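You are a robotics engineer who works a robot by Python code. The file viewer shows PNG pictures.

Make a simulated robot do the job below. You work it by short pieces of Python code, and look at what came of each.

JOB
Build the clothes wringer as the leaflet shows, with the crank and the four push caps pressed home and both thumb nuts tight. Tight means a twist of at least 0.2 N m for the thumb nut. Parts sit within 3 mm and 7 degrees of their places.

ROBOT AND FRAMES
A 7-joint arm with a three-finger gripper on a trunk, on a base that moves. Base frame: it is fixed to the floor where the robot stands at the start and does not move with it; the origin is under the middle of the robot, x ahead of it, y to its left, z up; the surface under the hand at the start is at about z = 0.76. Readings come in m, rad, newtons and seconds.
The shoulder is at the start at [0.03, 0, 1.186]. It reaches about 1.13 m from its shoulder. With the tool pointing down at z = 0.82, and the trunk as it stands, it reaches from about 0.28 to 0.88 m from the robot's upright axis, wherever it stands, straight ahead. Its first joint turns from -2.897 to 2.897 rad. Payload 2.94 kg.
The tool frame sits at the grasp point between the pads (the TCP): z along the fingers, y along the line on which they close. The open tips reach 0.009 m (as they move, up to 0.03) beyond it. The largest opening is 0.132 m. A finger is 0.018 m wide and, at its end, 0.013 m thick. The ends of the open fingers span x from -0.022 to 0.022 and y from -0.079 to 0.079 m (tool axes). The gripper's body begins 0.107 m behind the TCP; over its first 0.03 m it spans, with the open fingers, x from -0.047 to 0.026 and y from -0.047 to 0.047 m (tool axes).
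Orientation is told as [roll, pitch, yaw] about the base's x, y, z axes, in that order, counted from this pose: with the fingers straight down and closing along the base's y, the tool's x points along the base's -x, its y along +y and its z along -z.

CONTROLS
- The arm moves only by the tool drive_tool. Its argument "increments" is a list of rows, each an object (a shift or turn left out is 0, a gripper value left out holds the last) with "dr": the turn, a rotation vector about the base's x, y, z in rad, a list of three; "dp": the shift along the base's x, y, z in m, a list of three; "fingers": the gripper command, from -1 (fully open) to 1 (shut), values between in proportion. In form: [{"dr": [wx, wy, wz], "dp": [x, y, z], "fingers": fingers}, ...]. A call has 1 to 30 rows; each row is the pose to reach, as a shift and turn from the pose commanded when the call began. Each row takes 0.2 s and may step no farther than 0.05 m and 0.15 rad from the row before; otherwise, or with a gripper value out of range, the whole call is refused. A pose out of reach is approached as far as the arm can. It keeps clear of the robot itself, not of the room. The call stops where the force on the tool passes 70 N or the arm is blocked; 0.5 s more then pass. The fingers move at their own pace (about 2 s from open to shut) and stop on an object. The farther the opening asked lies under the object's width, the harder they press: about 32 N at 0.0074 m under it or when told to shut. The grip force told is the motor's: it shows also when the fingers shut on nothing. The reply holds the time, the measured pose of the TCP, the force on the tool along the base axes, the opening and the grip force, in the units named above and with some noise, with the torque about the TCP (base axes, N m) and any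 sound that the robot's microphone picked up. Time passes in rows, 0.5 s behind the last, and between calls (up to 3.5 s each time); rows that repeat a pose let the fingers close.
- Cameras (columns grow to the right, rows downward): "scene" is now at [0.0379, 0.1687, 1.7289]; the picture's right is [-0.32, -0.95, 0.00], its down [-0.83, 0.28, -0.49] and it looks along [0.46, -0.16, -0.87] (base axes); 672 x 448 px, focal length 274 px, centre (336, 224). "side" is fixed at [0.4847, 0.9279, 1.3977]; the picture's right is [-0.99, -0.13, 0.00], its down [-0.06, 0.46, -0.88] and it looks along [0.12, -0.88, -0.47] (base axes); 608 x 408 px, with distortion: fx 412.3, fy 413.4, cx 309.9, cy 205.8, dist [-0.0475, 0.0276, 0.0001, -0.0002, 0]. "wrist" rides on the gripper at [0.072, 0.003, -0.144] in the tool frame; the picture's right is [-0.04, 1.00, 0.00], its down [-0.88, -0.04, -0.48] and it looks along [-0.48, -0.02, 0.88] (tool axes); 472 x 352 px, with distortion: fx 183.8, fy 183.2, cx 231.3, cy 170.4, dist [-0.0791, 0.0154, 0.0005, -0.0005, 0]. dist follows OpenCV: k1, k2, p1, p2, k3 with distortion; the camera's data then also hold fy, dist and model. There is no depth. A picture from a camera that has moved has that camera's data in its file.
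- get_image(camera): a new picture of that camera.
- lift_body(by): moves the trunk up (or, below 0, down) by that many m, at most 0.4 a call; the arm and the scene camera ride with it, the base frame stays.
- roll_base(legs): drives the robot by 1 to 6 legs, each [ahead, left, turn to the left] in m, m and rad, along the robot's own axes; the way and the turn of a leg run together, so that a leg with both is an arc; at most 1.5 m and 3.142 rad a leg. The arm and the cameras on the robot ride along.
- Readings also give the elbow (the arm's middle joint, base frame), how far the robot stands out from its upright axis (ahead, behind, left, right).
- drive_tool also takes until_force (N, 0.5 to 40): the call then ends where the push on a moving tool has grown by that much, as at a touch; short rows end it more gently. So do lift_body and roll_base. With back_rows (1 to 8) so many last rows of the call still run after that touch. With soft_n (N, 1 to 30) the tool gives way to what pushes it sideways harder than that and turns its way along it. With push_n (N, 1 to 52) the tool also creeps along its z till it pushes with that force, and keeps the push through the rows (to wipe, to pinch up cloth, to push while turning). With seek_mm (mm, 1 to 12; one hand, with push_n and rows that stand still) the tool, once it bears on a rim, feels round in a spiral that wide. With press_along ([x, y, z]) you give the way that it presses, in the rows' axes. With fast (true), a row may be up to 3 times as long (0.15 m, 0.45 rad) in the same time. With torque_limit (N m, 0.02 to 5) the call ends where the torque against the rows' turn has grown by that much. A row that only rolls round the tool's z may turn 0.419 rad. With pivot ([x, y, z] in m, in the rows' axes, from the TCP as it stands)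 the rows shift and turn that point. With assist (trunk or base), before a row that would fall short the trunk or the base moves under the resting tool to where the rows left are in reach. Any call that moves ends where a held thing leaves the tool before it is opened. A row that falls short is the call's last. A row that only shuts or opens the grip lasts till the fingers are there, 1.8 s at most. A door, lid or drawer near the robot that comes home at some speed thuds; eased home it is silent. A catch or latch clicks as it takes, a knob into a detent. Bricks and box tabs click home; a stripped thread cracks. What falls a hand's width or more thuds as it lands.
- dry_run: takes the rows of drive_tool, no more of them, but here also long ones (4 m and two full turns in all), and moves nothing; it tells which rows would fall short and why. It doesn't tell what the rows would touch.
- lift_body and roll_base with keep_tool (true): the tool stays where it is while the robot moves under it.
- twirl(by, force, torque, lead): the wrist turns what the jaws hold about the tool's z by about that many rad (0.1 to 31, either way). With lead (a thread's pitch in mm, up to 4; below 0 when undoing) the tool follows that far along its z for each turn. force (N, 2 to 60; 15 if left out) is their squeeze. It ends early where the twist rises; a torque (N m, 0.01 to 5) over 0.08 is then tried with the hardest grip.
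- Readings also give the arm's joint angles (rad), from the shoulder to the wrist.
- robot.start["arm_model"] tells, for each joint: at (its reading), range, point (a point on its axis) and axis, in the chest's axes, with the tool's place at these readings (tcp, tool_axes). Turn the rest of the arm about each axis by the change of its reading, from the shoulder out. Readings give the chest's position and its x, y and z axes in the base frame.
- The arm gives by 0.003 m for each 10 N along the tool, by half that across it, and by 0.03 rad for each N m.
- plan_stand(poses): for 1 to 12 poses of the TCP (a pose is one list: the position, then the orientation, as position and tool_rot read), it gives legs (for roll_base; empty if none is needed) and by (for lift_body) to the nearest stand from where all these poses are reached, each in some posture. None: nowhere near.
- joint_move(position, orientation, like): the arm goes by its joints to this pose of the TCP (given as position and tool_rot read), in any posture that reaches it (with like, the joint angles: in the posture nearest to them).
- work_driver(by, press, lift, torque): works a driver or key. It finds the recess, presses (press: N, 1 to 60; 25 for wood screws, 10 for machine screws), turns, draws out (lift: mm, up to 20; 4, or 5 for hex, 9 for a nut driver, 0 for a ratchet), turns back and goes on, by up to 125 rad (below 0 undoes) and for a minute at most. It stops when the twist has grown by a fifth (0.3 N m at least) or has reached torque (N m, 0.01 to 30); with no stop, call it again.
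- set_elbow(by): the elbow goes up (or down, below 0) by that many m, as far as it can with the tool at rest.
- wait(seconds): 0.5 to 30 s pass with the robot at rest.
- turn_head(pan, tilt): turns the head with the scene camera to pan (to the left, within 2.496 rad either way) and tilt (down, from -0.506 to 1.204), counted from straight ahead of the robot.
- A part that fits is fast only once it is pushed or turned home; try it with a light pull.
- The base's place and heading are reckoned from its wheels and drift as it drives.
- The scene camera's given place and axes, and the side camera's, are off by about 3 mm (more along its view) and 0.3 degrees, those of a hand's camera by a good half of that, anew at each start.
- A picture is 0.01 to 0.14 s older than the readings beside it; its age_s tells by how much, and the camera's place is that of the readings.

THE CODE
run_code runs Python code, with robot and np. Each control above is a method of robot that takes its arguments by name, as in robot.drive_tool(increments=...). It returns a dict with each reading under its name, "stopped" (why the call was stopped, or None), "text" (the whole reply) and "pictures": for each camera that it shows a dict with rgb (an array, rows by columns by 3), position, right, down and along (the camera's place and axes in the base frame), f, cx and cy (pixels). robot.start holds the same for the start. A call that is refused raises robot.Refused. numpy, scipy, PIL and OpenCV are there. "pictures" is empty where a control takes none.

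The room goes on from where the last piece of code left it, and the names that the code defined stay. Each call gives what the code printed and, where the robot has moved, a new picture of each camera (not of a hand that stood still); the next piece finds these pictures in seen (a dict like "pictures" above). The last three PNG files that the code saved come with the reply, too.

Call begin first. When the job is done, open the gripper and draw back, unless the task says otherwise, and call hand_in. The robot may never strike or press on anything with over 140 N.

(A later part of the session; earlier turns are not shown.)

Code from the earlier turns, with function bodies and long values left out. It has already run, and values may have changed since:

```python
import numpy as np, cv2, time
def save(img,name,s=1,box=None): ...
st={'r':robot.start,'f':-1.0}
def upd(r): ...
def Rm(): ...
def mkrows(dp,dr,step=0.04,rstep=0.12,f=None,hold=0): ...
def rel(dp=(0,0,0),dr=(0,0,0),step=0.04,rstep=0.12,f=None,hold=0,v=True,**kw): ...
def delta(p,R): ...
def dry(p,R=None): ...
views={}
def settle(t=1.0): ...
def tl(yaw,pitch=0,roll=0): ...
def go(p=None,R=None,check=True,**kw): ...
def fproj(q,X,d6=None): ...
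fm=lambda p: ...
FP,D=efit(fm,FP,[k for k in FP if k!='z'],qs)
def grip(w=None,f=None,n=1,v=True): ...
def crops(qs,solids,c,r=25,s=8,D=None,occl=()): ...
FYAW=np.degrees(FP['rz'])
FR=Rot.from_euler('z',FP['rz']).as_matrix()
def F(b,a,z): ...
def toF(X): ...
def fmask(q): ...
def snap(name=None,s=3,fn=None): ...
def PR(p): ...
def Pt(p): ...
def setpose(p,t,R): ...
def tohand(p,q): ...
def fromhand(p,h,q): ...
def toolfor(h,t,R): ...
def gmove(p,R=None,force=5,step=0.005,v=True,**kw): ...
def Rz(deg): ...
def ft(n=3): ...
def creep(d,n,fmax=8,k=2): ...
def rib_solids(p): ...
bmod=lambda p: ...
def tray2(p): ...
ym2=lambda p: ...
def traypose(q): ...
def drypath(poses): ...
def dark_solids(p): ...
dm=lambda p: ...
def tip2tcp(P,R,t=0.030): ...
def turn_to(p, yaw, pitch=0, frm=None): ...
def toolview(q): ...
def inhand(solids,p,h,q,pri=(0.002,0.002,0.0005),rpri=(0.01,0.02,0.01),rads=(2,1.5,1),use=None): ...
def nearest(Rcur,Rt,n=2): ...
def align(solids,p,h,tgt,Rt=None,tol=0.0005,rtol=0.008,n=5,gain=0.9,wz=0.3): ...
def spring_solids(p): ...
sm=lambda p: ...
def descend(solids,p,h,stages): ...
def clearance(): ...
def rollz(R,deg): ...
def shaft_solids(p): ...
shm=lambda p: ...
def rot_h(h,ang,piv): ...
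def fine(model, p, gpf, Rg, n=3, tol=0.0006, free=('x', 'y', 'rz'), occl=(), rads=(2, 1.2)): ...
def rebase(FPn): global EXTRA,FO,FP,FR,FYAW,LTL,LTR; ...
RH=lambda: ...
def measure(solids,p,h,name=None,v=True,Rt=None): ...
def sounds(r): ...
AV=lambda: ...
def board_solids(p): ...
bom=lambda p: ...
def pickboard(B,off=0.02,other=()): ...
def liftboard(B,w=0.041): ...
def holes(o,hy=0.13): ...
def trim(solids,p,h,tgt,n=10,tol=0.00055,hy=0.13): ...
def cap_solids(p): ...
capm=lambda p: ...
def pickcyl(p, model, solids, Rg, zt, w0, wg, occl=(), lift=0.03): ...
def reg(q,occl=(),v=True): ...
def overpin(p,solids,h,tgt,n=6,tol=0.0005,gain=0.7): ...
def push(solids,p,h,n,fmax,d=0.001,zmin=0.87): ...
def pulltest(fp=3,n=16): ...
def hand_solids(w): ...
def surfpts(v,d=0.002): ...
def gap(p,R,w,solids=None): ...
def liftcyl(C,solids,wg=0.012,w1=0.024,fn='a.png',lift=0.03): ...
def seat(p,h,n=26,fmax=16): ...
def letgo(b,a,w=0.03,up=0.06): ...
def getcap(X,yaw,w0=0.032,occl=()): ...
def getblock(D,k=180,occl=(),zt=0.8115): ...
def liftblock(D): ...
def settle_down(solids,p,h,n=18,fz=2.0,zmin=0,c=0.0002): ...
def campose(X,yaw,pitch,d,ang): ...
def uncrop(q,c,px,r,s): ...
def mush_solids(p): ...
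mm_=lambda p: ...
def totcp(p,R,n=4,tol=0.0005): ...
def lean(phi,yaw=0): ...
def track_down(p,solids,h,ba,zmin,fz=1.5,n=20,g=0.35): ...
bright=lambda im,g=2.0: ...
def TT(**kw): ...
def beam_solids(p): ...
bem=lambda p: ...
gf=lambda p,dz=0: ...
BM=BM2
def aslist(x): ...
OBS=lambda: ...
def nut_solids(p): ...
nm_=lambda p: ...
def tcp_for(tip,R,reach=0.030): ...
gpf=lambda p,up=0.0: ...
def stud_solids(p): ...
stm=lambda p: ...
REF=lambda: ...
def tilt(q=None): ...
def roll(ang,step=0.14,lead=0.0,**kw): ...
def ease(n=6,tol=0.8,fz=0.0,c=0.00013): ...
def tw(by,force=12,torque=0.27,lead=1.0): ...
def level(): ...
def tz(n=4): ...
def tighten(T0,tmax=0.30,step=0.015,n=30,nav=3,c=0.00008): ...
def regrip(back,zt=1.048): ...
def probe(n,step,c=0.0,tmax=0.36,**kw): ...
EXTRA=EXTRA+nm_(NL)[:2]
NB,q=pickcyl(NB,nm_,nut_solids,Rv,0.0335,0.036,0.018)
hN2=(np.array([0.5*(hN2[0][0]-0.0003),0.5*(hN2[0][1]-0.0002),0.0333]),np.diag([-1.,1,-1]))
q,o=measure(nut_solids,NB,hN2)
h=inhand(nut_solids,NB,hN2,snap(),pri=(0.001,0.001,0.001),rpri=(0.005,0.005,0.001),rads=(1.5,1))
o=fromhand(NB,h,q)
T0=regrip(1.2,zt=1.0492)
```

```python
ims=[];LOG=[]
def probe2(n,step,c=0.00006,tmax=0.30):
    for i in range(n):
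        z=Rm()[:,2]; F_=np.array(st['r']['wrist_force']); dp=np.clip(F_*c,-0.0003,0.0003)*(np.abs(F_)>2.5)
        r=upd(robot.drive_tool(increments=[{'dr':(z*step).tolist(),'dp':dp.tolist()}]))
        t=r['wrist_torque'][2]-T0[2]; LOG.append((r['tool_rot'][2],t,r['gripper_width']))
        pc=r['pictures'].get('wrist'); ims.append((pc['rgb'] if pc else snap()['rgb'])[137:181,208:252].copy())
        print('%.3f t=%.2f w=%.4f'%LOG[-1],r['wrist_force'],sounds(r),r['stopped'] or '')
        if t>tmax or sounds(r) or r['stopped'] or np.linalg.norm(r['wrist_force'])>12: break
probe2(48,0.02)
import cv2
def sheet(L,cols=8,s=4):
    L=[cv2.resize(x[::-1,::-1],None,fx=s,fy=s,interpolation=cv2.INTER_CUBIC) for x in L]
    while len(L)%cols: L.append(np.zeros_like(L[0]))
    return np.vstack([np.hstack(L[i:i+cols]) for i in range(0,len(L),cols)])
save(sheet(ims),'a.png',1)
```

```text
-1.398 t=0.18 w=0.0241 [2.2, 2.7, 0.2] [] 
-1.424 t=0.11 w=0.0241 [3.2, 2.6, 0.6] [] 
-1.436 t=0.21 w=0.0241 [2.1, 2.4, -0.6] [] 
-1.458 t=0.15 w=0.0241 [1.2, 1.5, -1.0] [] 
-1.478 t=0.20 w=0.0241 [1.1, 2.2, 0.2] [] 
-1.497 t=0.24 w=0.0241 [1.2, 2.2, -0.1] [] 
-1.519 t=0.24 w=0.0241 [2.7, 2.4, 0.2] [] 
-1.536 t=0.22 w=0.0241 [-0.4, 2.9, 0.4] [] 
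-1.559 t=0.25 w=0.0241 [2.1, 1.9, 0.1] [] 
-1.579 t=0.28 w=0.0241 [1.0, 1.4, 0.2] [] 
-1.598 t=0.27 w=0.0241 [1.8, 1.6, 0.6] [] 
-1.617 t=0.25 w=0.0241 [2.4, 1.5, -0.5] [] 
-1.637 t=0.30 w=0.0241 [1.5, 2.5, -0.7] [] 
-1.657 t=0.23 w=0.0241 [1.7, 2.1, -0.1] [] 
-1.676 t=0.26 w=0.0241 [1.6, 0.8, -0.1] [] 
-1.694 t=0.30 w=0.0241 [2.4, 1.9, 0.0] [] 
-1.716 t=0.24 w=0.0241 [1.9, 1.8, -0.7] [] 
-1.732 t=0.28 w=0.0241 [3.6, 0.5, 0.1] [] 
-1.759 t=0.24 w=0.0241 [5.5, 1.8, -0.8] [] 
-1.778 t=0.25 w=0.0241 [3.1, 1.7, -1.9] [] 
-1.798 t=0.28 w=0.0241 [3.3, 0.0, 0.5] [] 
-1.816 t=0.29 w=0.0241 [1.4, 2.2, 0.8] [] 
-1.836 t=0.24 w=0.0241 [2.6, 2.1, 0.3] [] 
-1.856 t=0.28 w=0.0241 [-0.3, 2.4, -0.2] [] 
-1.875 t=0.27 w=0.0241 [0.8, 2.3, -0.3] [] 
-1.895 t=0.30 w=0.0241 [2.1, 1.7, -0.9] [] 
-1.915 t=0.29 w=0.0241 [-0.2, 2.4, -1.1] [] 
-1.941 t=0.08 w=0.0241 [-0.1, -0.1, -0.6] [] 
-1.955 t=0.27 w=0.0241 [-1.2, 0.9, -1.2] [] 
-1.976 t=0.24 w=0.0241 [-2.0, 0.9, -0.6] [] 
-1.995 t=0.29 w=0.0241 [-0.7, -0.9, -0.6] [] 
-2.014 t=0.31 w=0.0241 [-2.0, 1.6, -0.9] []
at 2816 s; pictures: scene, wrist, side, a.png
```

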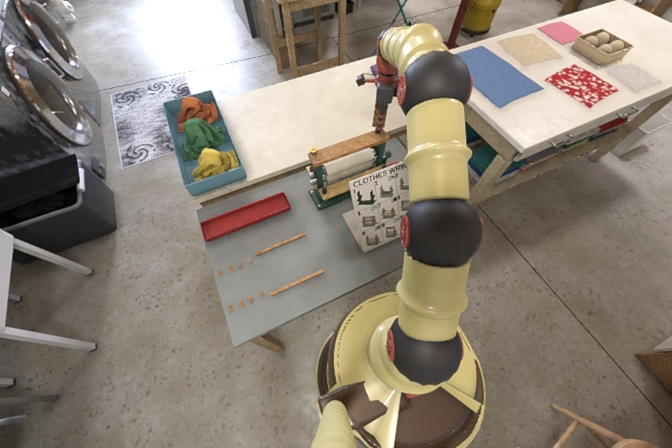

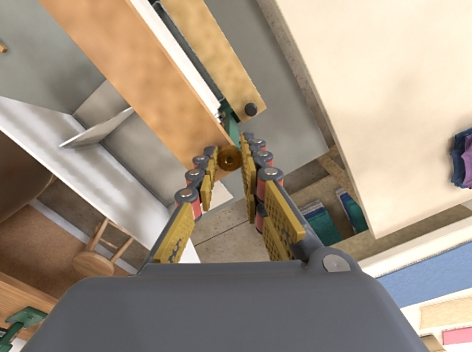

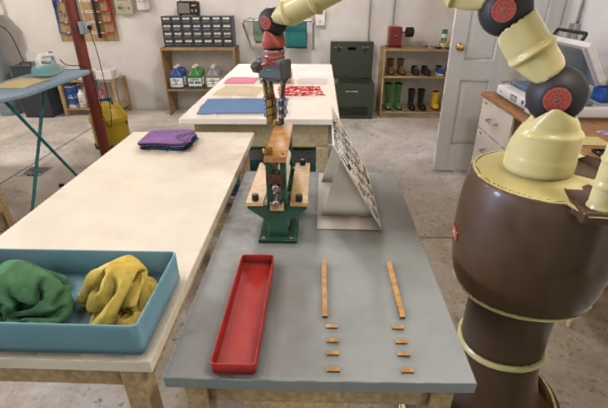

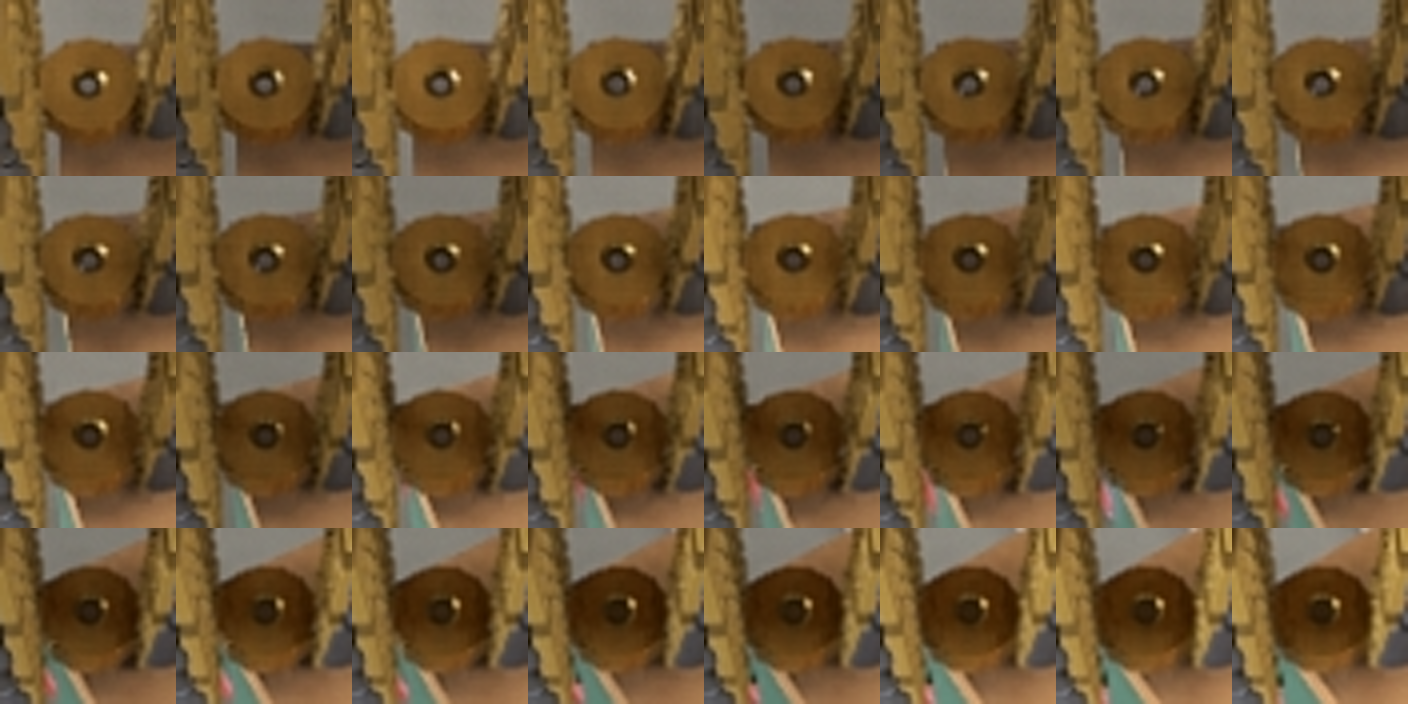

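```python
print(np.mean([l[1] for l in LOG[8:]]),np.median([l[1] for l in LOG[8:]]))
from scipy.ndimage import map_coordinates,gaussian_filter1d
q=snap(); h=inhand(nut_solids,NB,hN2,q,pri=(0.001,0.001,0.0005),rpri=(0.003,0.003,0.001),rads=(1.5,1))
tv=toolview(q); th=np.linspace(-np.pi,np.pi,361)
def ring(r,zs):
    out=[]
    for z in zs:
        P_=h[0]+np.c_[r*np.cos(th),r*np.sin(th),np.full(len(th),-z)]
        out.append(fproj(tv,P_,np.zeros(6))-[208,137])
    return out
rows=[]
for r_,zs in((0.0124,[0.005,0.007,0.009,0.011]),(0.0124,[0.0146])):
    U=ring(r_,zs); M=np.array([np.mean([map_coordinates(im.astype(float).mean(2),[u[:,1],u[:,0]],order=3) for u in U],0) for im in ims])
    M=M-gaussian_filter1d(M,9,axis=1,mode='wrap'); M=np.clip(128+M*22,0,255).astype(np.uint8)
    rows.append(cv2.resize(M,None,fx=3.5,fy=10,interpolation=cv2.INTER_NEAREST)); rows.append(np.zeros((10,rows[-1].shape[1]),np.uint8))
save(np.dstack([np.vstack(rows)]*3),'a.png',1)
```

```text
0.25908333333333333 0.267
x=-0.0002(0.5) y=0.0007(0.4) z=0.0333(0.5) rx=0.0001(3.0) ry=-0.0000(3.0) rz=-0.0000(1.0) n [51]
at 2816 s; pictures: a.png
```

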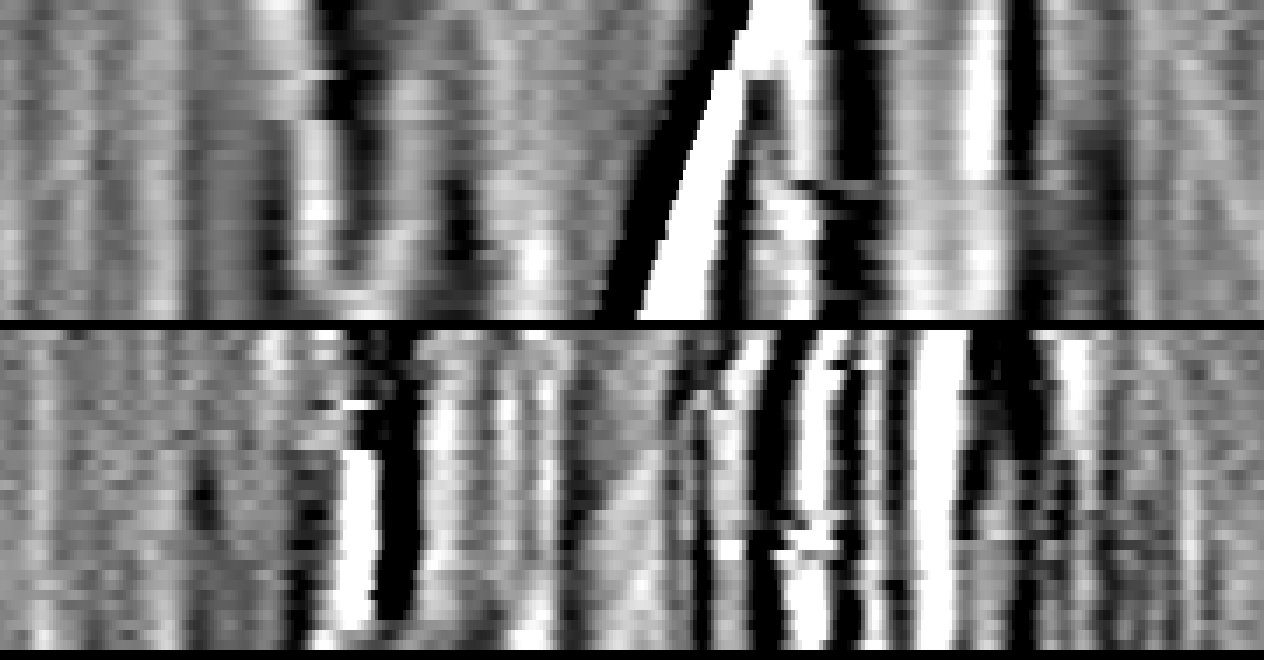

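```python
grip(0.037,v=True); settle(0.5)
r=rel([0,0,0.08],step=0.01,until_force=3); assert not r['stopped']
X=F(0.0201,-0.1301,1.0157); NR=dict(NB,x=X[0],y=X[1],z=X[2]); EXTRA=EXTRA+nm_(NR)[:2]
grip(f=-1,v=False)
yaw0=np.degrees(st['r']['tool_rot'][2])
turn_to(F(0.0,0.1,1.15),FYAW-90,frm=yaw0)
# candidate side views of the left end
for yaw,pitch,X,d,ang in((-90,-45,F(0,0.13,0.95),0.27,70),(-60,-45,F(0,0.13,0.95),0.27,70),(-90,-60,F(0,0.13,0.97),0.25,85),(-45,-50,F(0,0.13,0.96),0.28,75)):
    p,R=campose(X,FYAW+yaw,pitch,d,ang); print(yaw,pitch,toF(p),min(gap(p,R,0.132,OBS()).values())); dry(p,R)
```

```text
p [ 0.7608 -0.3112  1.0473] rpy [-0.004 -0.004 -2.026] F [-0.2, 0.6, 0.4] T [0.0, 0.01, 0.0] w 0.0367 0.0 stop: None ['mean force: [-0.13, 0.07, -1.57]', "joints allow a turn about the tool's z of: [1.222, -4.712]"]
p [ 0.7621 -0.3128  1.129 ] rpy [-0.002 -0.004 -2.026] F [-0.4, -0.4, 0.1] T [0.0, 0.0, 0.02] w 0.0367 0.1 stop: None ["joints allow a turn about the tool's z of: [1.222, -4.712]"]
-90 -45 [-0.003   0.231   0.9914] 44.0
every row is in reach
-60 -45 [-0.0531  0.216   0.9914] 57.0
every row is in reach
-90 -60 [-0.003   0.2183  0.9821] 35.0
every row is in reach
-45 -50 [-0.0826  0.2084  0.9951] 54.0
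every row is in reach
at 2825 s; pictures: scene, wrist, side
```

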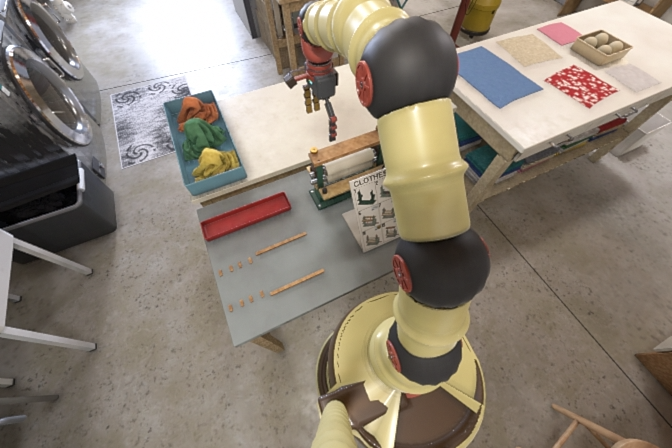

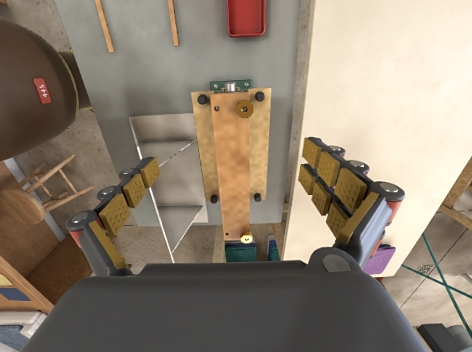

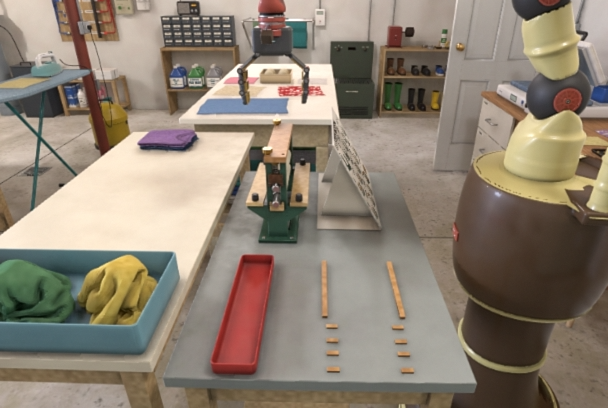

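```python
go(F(0,0.29,1.15),tl(FYAW-90),v=False)
p,R=campose(F(0,0.13,0.985),FYAW-90,-60,0.27,87); print(toF(p),gap(p,R,0.132,OBS()))
go(p+FR@[0,0.05,0.08],R,v=False)
r=gmove(p,R,force=4,step=0.012,v=False); settle(1.0); qe=reg(snap('endL'),occl=EXTRA)
A=crops([qe],fm(FP)+EXTRA,F(0,0.13,0.96),r=70,s=6); save(np.hstack([A[:A.shape[0]//2],A[A.shape[0]//2:]]),'a.png',1)
```

```text
[-0.003   0.2389  0.9895] {'two': 53.0, 'thumb': 59.0, 'two_up': 108.0, 'thumb_up': 111.0, 'palm': 147.0, 'body': 172.0, 'cam': 185.0}
reg dTCP mm [-0.7  1.9 -0.7] mrad [ 1.   1.  -2.3]
at 2836 s; pictures: scene, wrist, side, a.png
```

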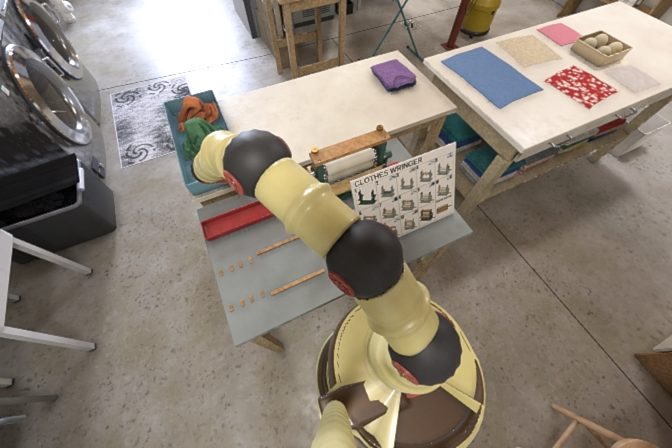

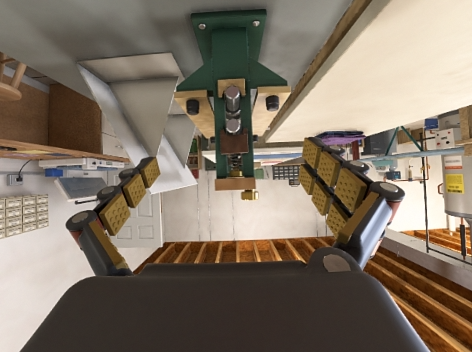

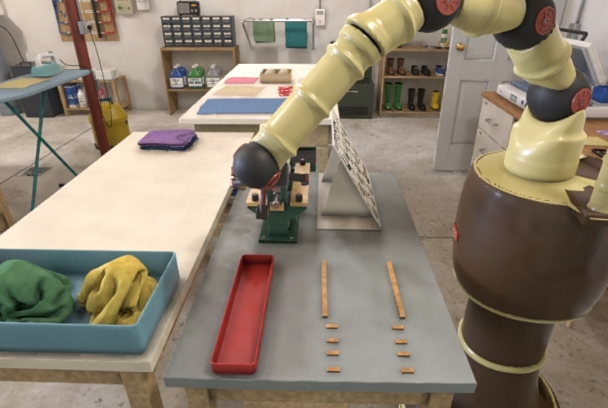

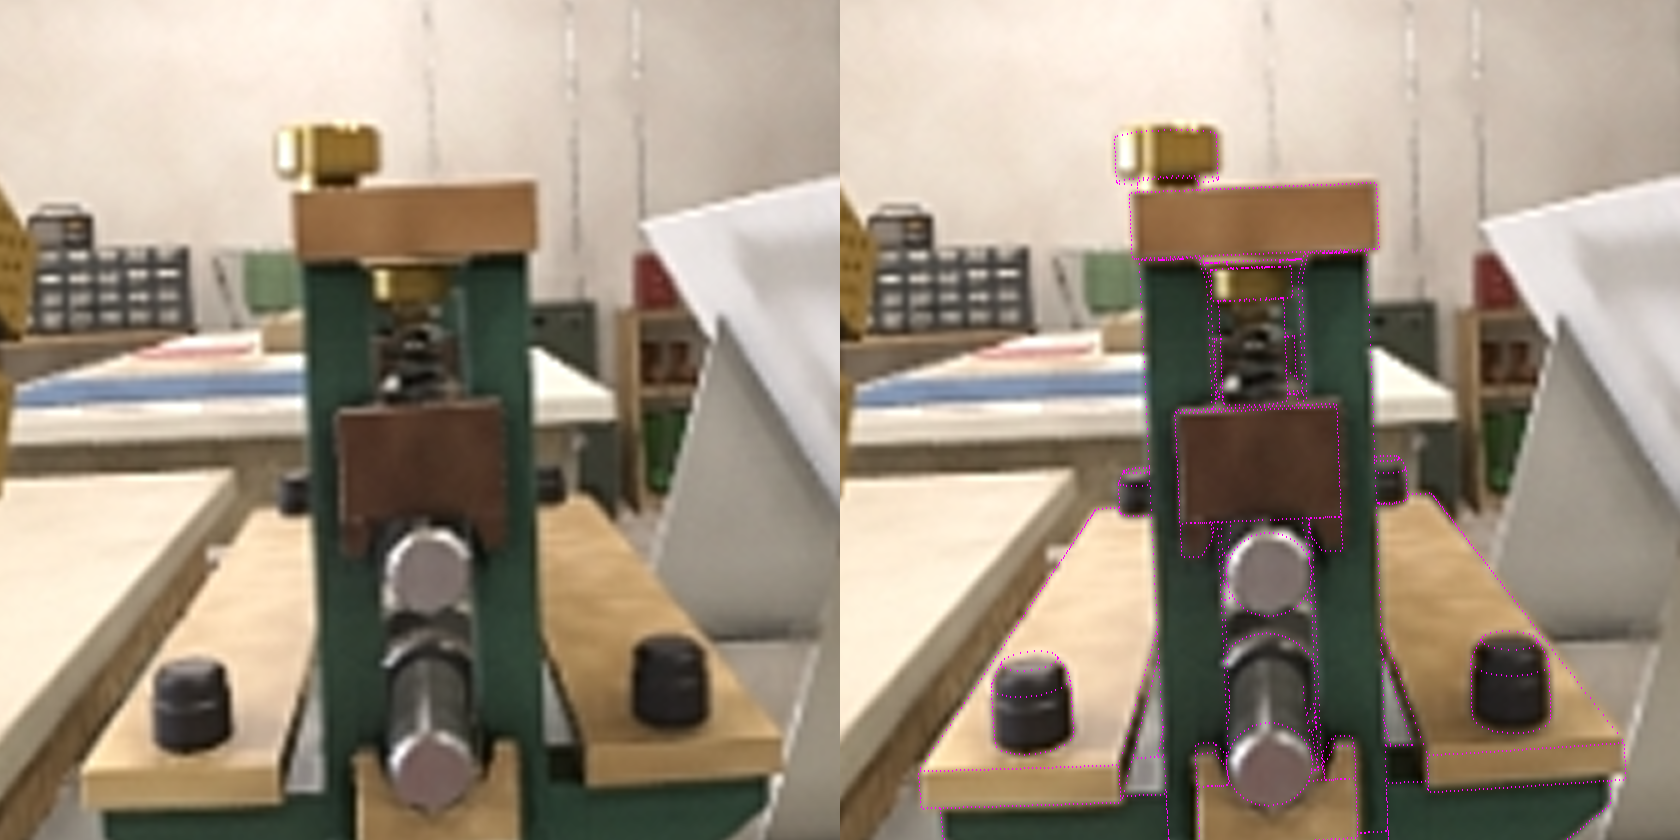

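```python
go(p+FR@[0,0.05,0.08],R,v=False)
go(F(0,0.29,1.16),tl(FYAW-90),v=False)
turn_to(F(0,-0.05,1.17),FYAW+90,frm=FYAW-90)
go(F(0,-0.29,1.16),tl(FYAW+90),v=False)
p,R=campose(F(0,-0.13,0.985),FYAW+90,-58,0.27,84); print(toF(p),gap(p,R,0.132,OBS()))
drypath([(p+FR@[0,-0.04,0.08],R),(p,R)])
go(p+FR@[0,-0.04,0.08],R); print(st['r']['elbow'])
```

```text
[ 0.003  -0.2382  0.998 ] {'two': 52.0, 'thumb': 59.0, 'two_up': 51.0, 'thumb_up': 113.0, 'palm': 65.0, 'body': 64.0, 'cam': 103.0}
4 would fall short: row 1, 2, 3, 4 (row 1: the arm is stretched; short by 0.013 m and 0.157 rad; no clear posture reaches the last pose from here; it does with the base 0.2 m ahead and 0.0 to the left; with assist the robot looks for a place from which the rows are in reach)
Traceback (most recent call last):
  File "code221", line 7, in <module>
    go(p+FR@[0,-0.04,0.08],R); print(st['r']['elbow'])
    ~~^^^^^^^^^^^^^^^^^^^^^^^
  File "code15", line 6, in go
    if 'every row is in reach' not in t: raise RuntimeError('dry: '+t)
                                         ^^^^^^^^^^^^^^^^^^^^^^^^^^^^^
RuntimeError: dry: would fall short: row 2, 3, 4, 5, 6, 7 (row 2: the arm is stretched; short by 0.01 m and 0.122 rad; no clear posture reaches the last pose from here; it does with the base 0.141 m ahead and -0.141 to the left; with assist the robot looks for a place from which the rows are in reach)
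at 2849 s; pictures: scene, wrist, side
```

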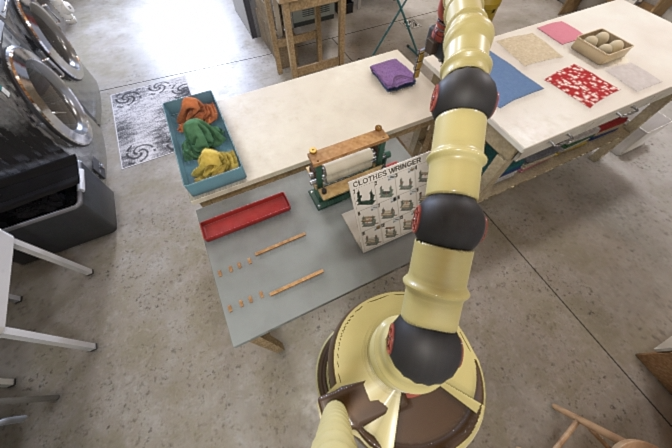

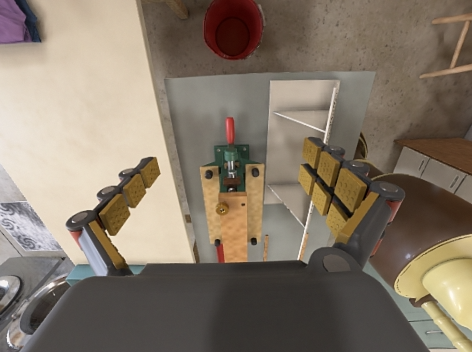

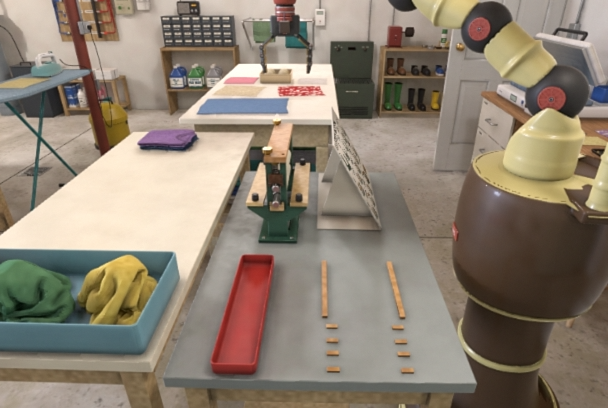

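```python
best=[]
for yaw in(90,75):
  for pitch in(-15,-22,-30):
    for d,ang in((0.25,55),(0.25,62),(0.24,68)):
        p,R=campose(F(0,-0.13,0.975),FYAW+yaw,pitch,d,ang); g=min(gap(p,R,0.132,OBS()).values())
        dp,dr=delta(p,R); ok='every row' in robot.dry_run(increments=mkrows(dp,dr,0.06,0.15))['text']
        print(yaw,pitch,d,ang,toF(p),g,ok)
```

```text
90 -15 0.25 55 [ 0.003  -0.228   0.9979] 47.0 True
90 -15 0.25 62 [ 0.003  -0.2439  0.9719] 57.0 True
90 -15 0.24 68 [ 0.003  -0.2457  0.9444] 54.0 True
90 -22 0.25 55 [ 0.003  -0.2141  1.0119] 34.0 True
90 -22 0.25 62 [ 0.003  -0.23    0.9858] 48.0 True
90 -22 0.24 68 [ 0.003  -0.2318  0.9584] 52.0 True
90 -30 0.25 55 [ 0.003  -0.2004  1.0297] 34.0 True
90 -30 0.25 62 [ 0.003  -0.2164  1.0037] 34.0 True
90 -30 0.24 68 [ 0.003  -0.2182  0.9762] 35.0 True
75 -15 0.25 55 [-0.0225 -0.2254  0.9979] 25.0 True
75 -15 0.25 62 [-0.0266 -0.2408  0.9719] 35.0 True
75 -15 0.24 68 [-0.027  -0.2425  0.9444] 36.0 True
75 -22 0.25 55 [-0.0189 -0.212   1.0119] 23.0 True
75 -22 0.25 62 [-0.023  -0.2274  0.9858] 32.0 True
75 -22 0.24 68 [-0.0235 -0.2291  0.9584] 39.0 True
75 -30 0.25 55 [-0.0153 -0.1988  1.0297] 25.0 True
75 -30 0.25 62 [-0.0195 -0.2142  1.0037] 26.0 True
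75 -30 0.24 68 [-0.0199 -0.2159  0.9762] 38.0 True
at 2849 s; pictures: scene, wrist, side
```

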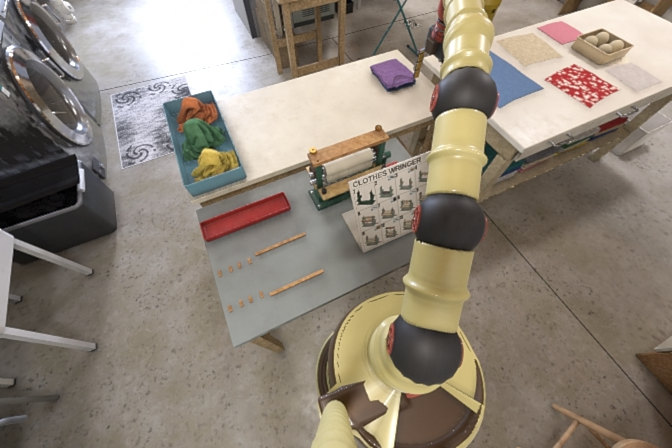

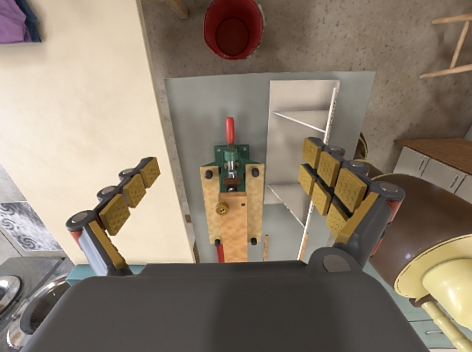

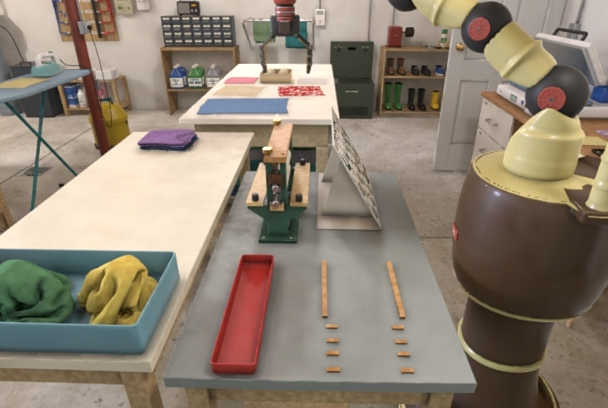

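```python
p,R=campose(F(0,-0.13,0.975),FYAW+90,-30,0.25,66); print(toF(p),gap(p,R,0.132,OBS()))
go(F(0,-0.24,1.15),tl(FYAW+90),v=False)
go(p+FR@[0,-0.005,0.08],R,v=False)
r=gmove(p,R,force=4,step=0.012,v=False); settle(1.0); qr=reg(snap('endR'),occl=EXTRA)
A=crops([qr],fm(FP)+EXTRA,F(0,-0.13,0.94),r=80,s=5); save(np.hstack([A[:A.shape[0]//2],A[A.shape[0]//2:]]),'a.png',1)
go(p+FR@[0,-0.005,0.08],R,v=False)
go(F(0,-0.24,1.16),tl(FYAW+90),v=False)
```

```text
[ 0.003 -0.224  0.988] {'two': 40.0, 'thumb': 51.0, 'two_up': 52.0, 'thumb_up': 86.0, 'palm': 65.0, 'body': 64.0, 'cam': 81.0}
reg dTCP mm [-1.4 -0.2 -0.1] mrad [-0.1  1.   0.2]
at 2861 s; pictures: scene, wrist, side, a.png
```

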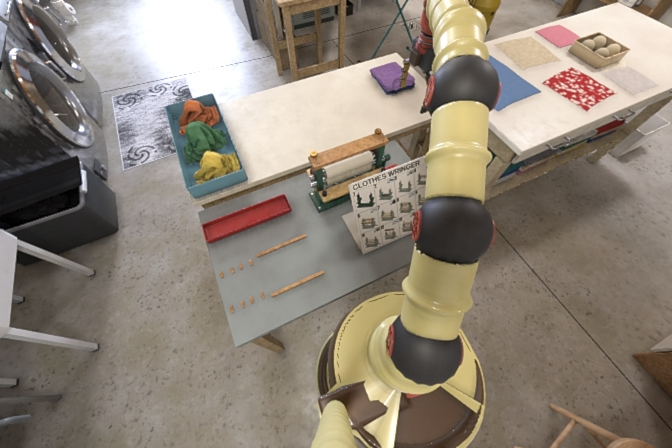

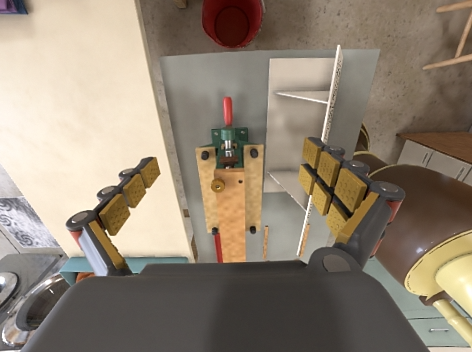

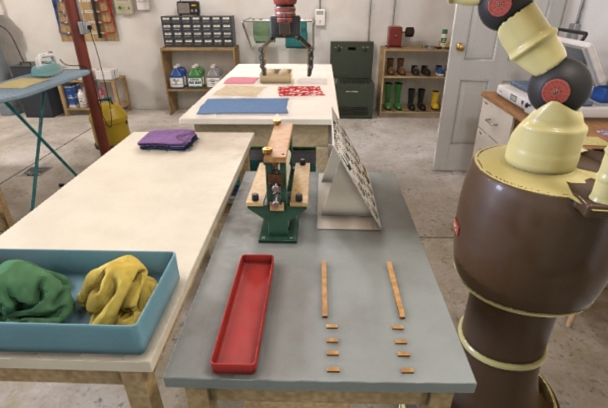

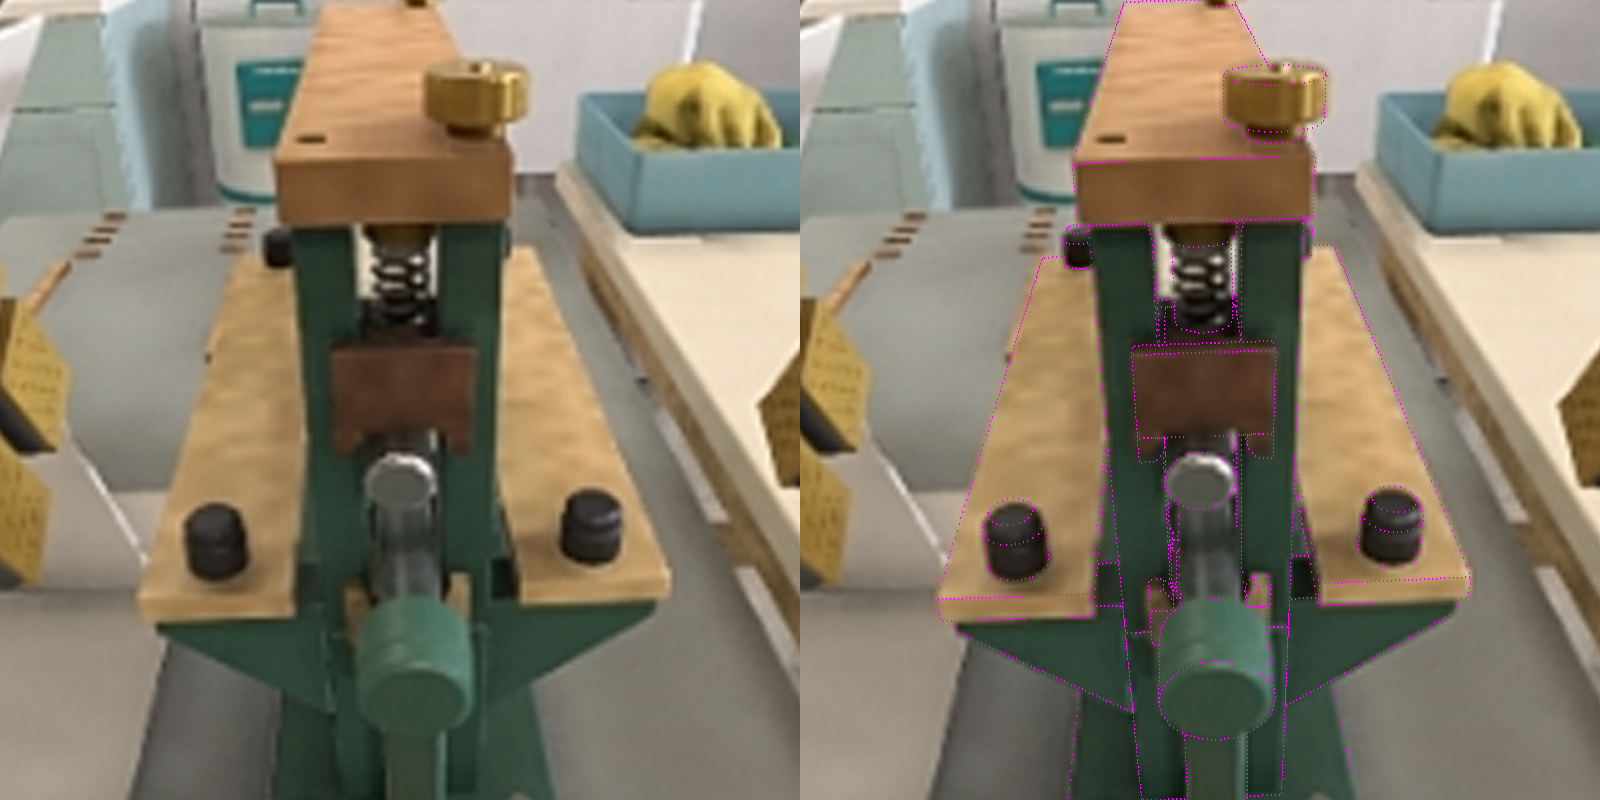

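```python
turn_to(F(-0.08,0.05,1.18),FYAW,frm=FYAW+90)
go(F(-0.16,0.36,1.15),tl(FYAW),v=False); settle(1.0)
s0=robot.start['pictures']['side']['rgb']; s1=robot.get_image(camera='side')['pictures']['side']['rgb']
save(np.vstack([s0[100:400,0:480],s1[100:400,0:480]]),'a.png',2.5)
sc=[robot.get_image(camera='scene')['pictures']['scene']['rgb'].astype(float) for i in range(4)]
save(np.mean(sc,0).astype(np.uint8)[115:260,295:470],'b.png',7)
import os; print(sorted(f for f in os.listdir('.') if f.endswith('.png'))); print([k for k in views.keys()][:60])
```

```text
['a.png', 'b.png', 'c.png']
['g0', 'g1', 'g2', 'g3', 'g4', 'g4b', 'g5', 'g6', 'g6b', 'g7', 'g8', 'g9', 'w80', 'v13', 'w60', 'v15', 'w45', 'v17', 'w30', 'v19', 'w15', 'v21', 'w0', 'v23', 'b0', 'b1', 'b2', 'b3', 'b4', 'b5', 'l1', 'l2', 'l3', 'l4', 'l5', 'l6', 'l7', 'l8', 'l9', 'l10', 't0', 't1', 't2', 't3', 't4', 't5', 't6', 't7', 't8', 't9', 't10', 'k0', 'k1', 'k2', 'k3', 'v55', 'v56', 'v57', 'v58', 'v59']
at 2869 s; pictures: scene, wrist, side, a.png, b.png
```

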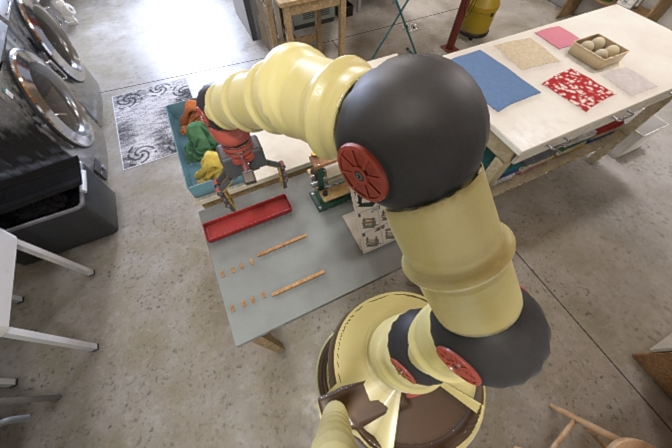

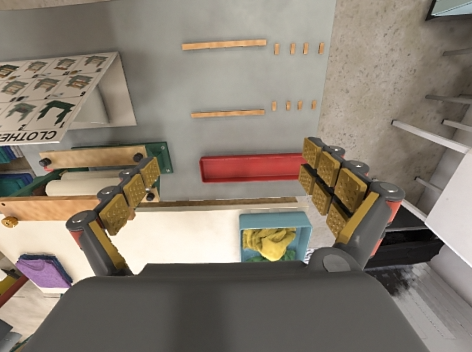

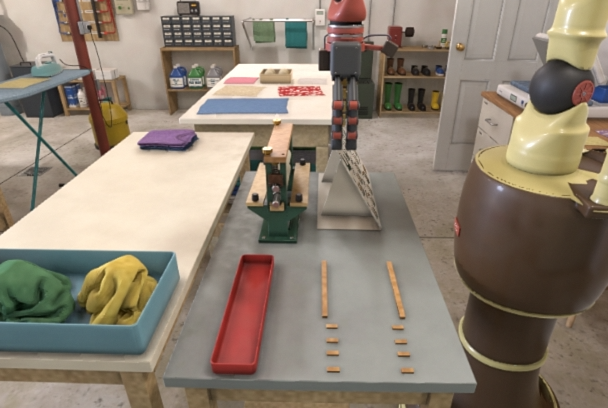

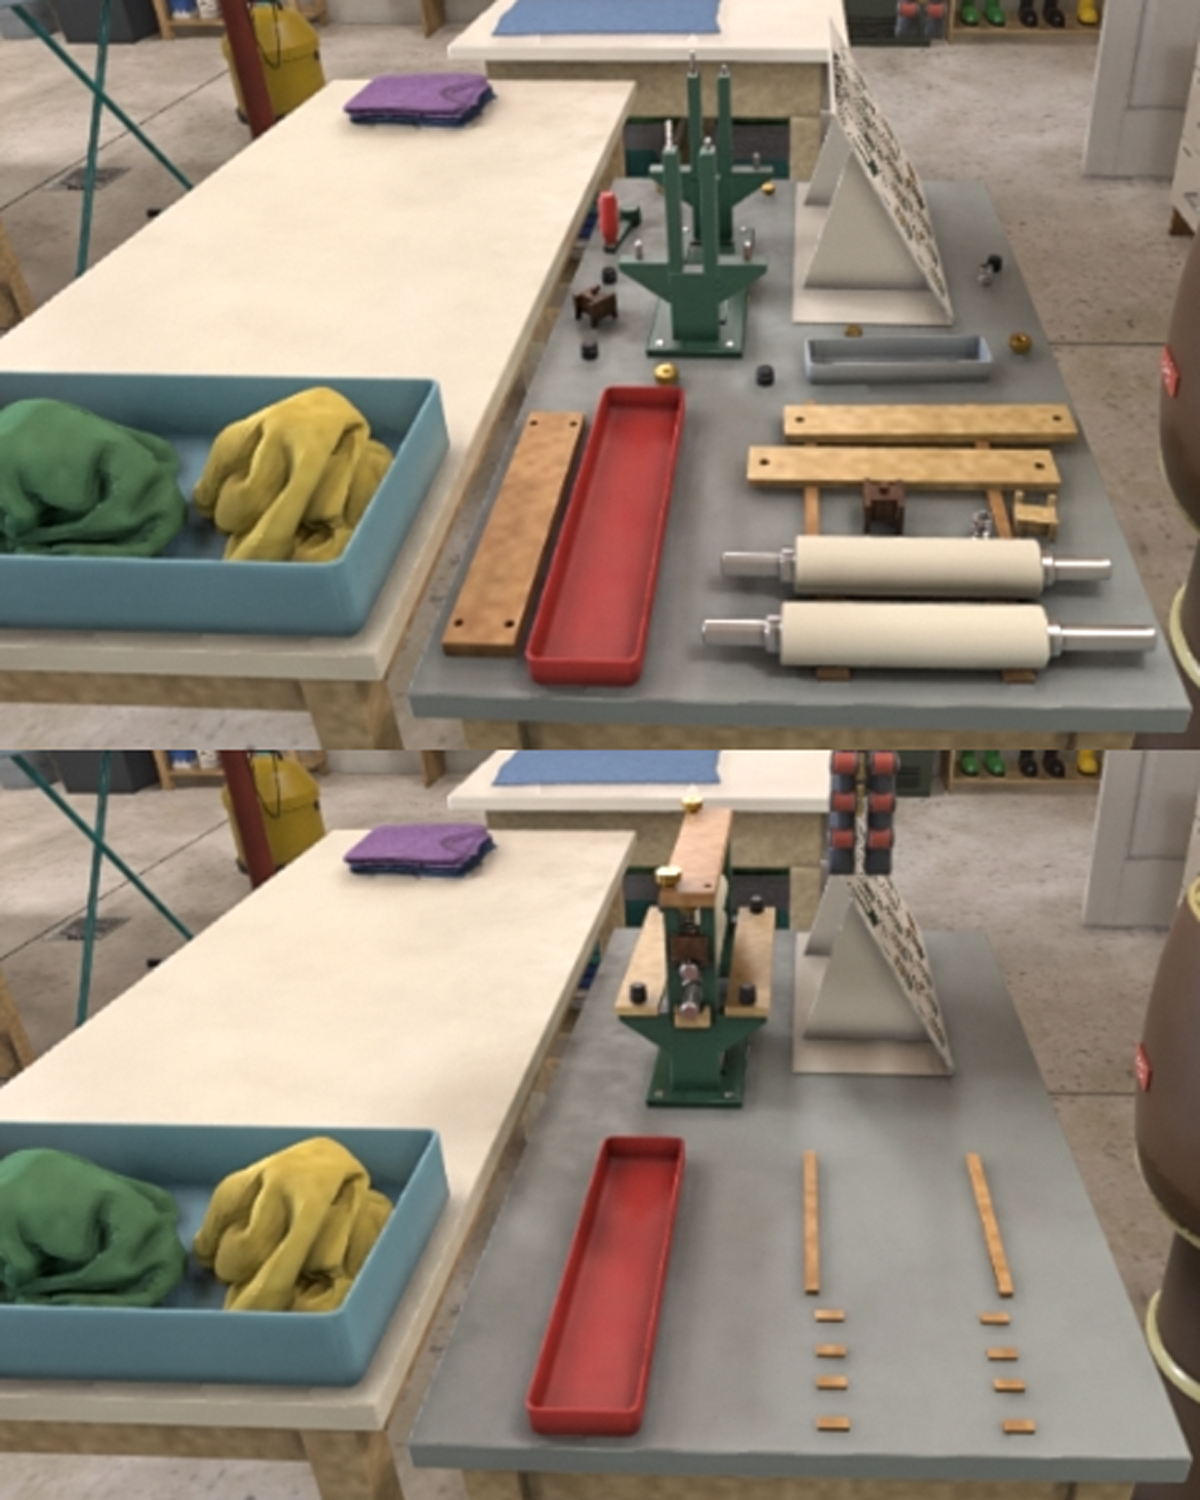

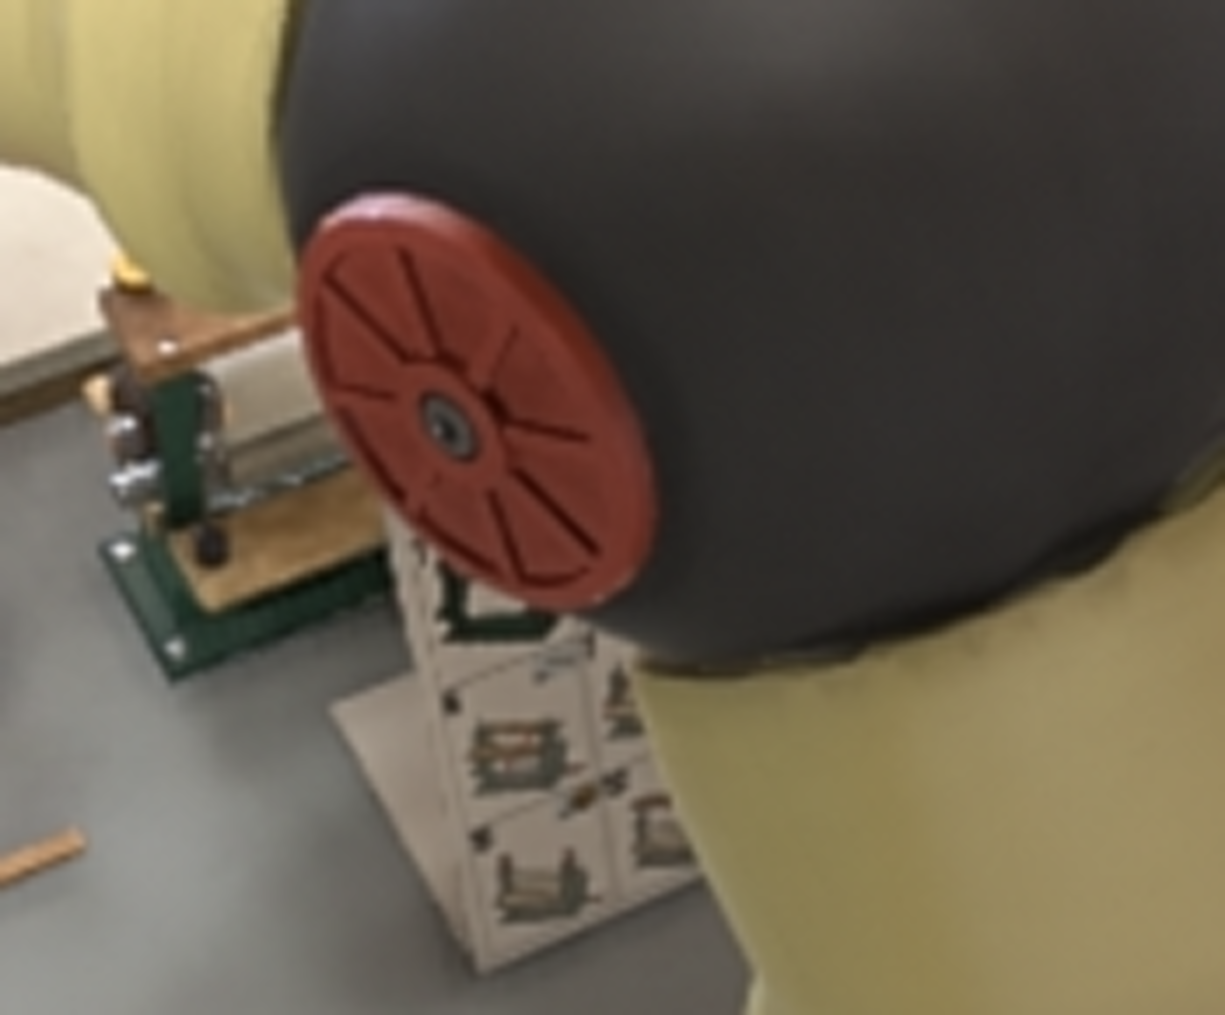

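```python
L=[views[k]['rgb'][::-1,::-1] for k in ['l1','l2','l3','l4','l5','l6','l7','l8','l9','l10']]
while len(L)%4: L.append(np.zeros_like(L[0]))
save(np.vstack([np.hstack(L[i:i+4]) for i in range(0,len(L),4)]),'a.png',1)
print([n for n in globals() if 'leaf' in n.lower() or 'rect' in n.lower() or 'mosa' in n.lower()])
```

```text
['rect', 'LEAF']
at 2869 s; pictures: a.png
```

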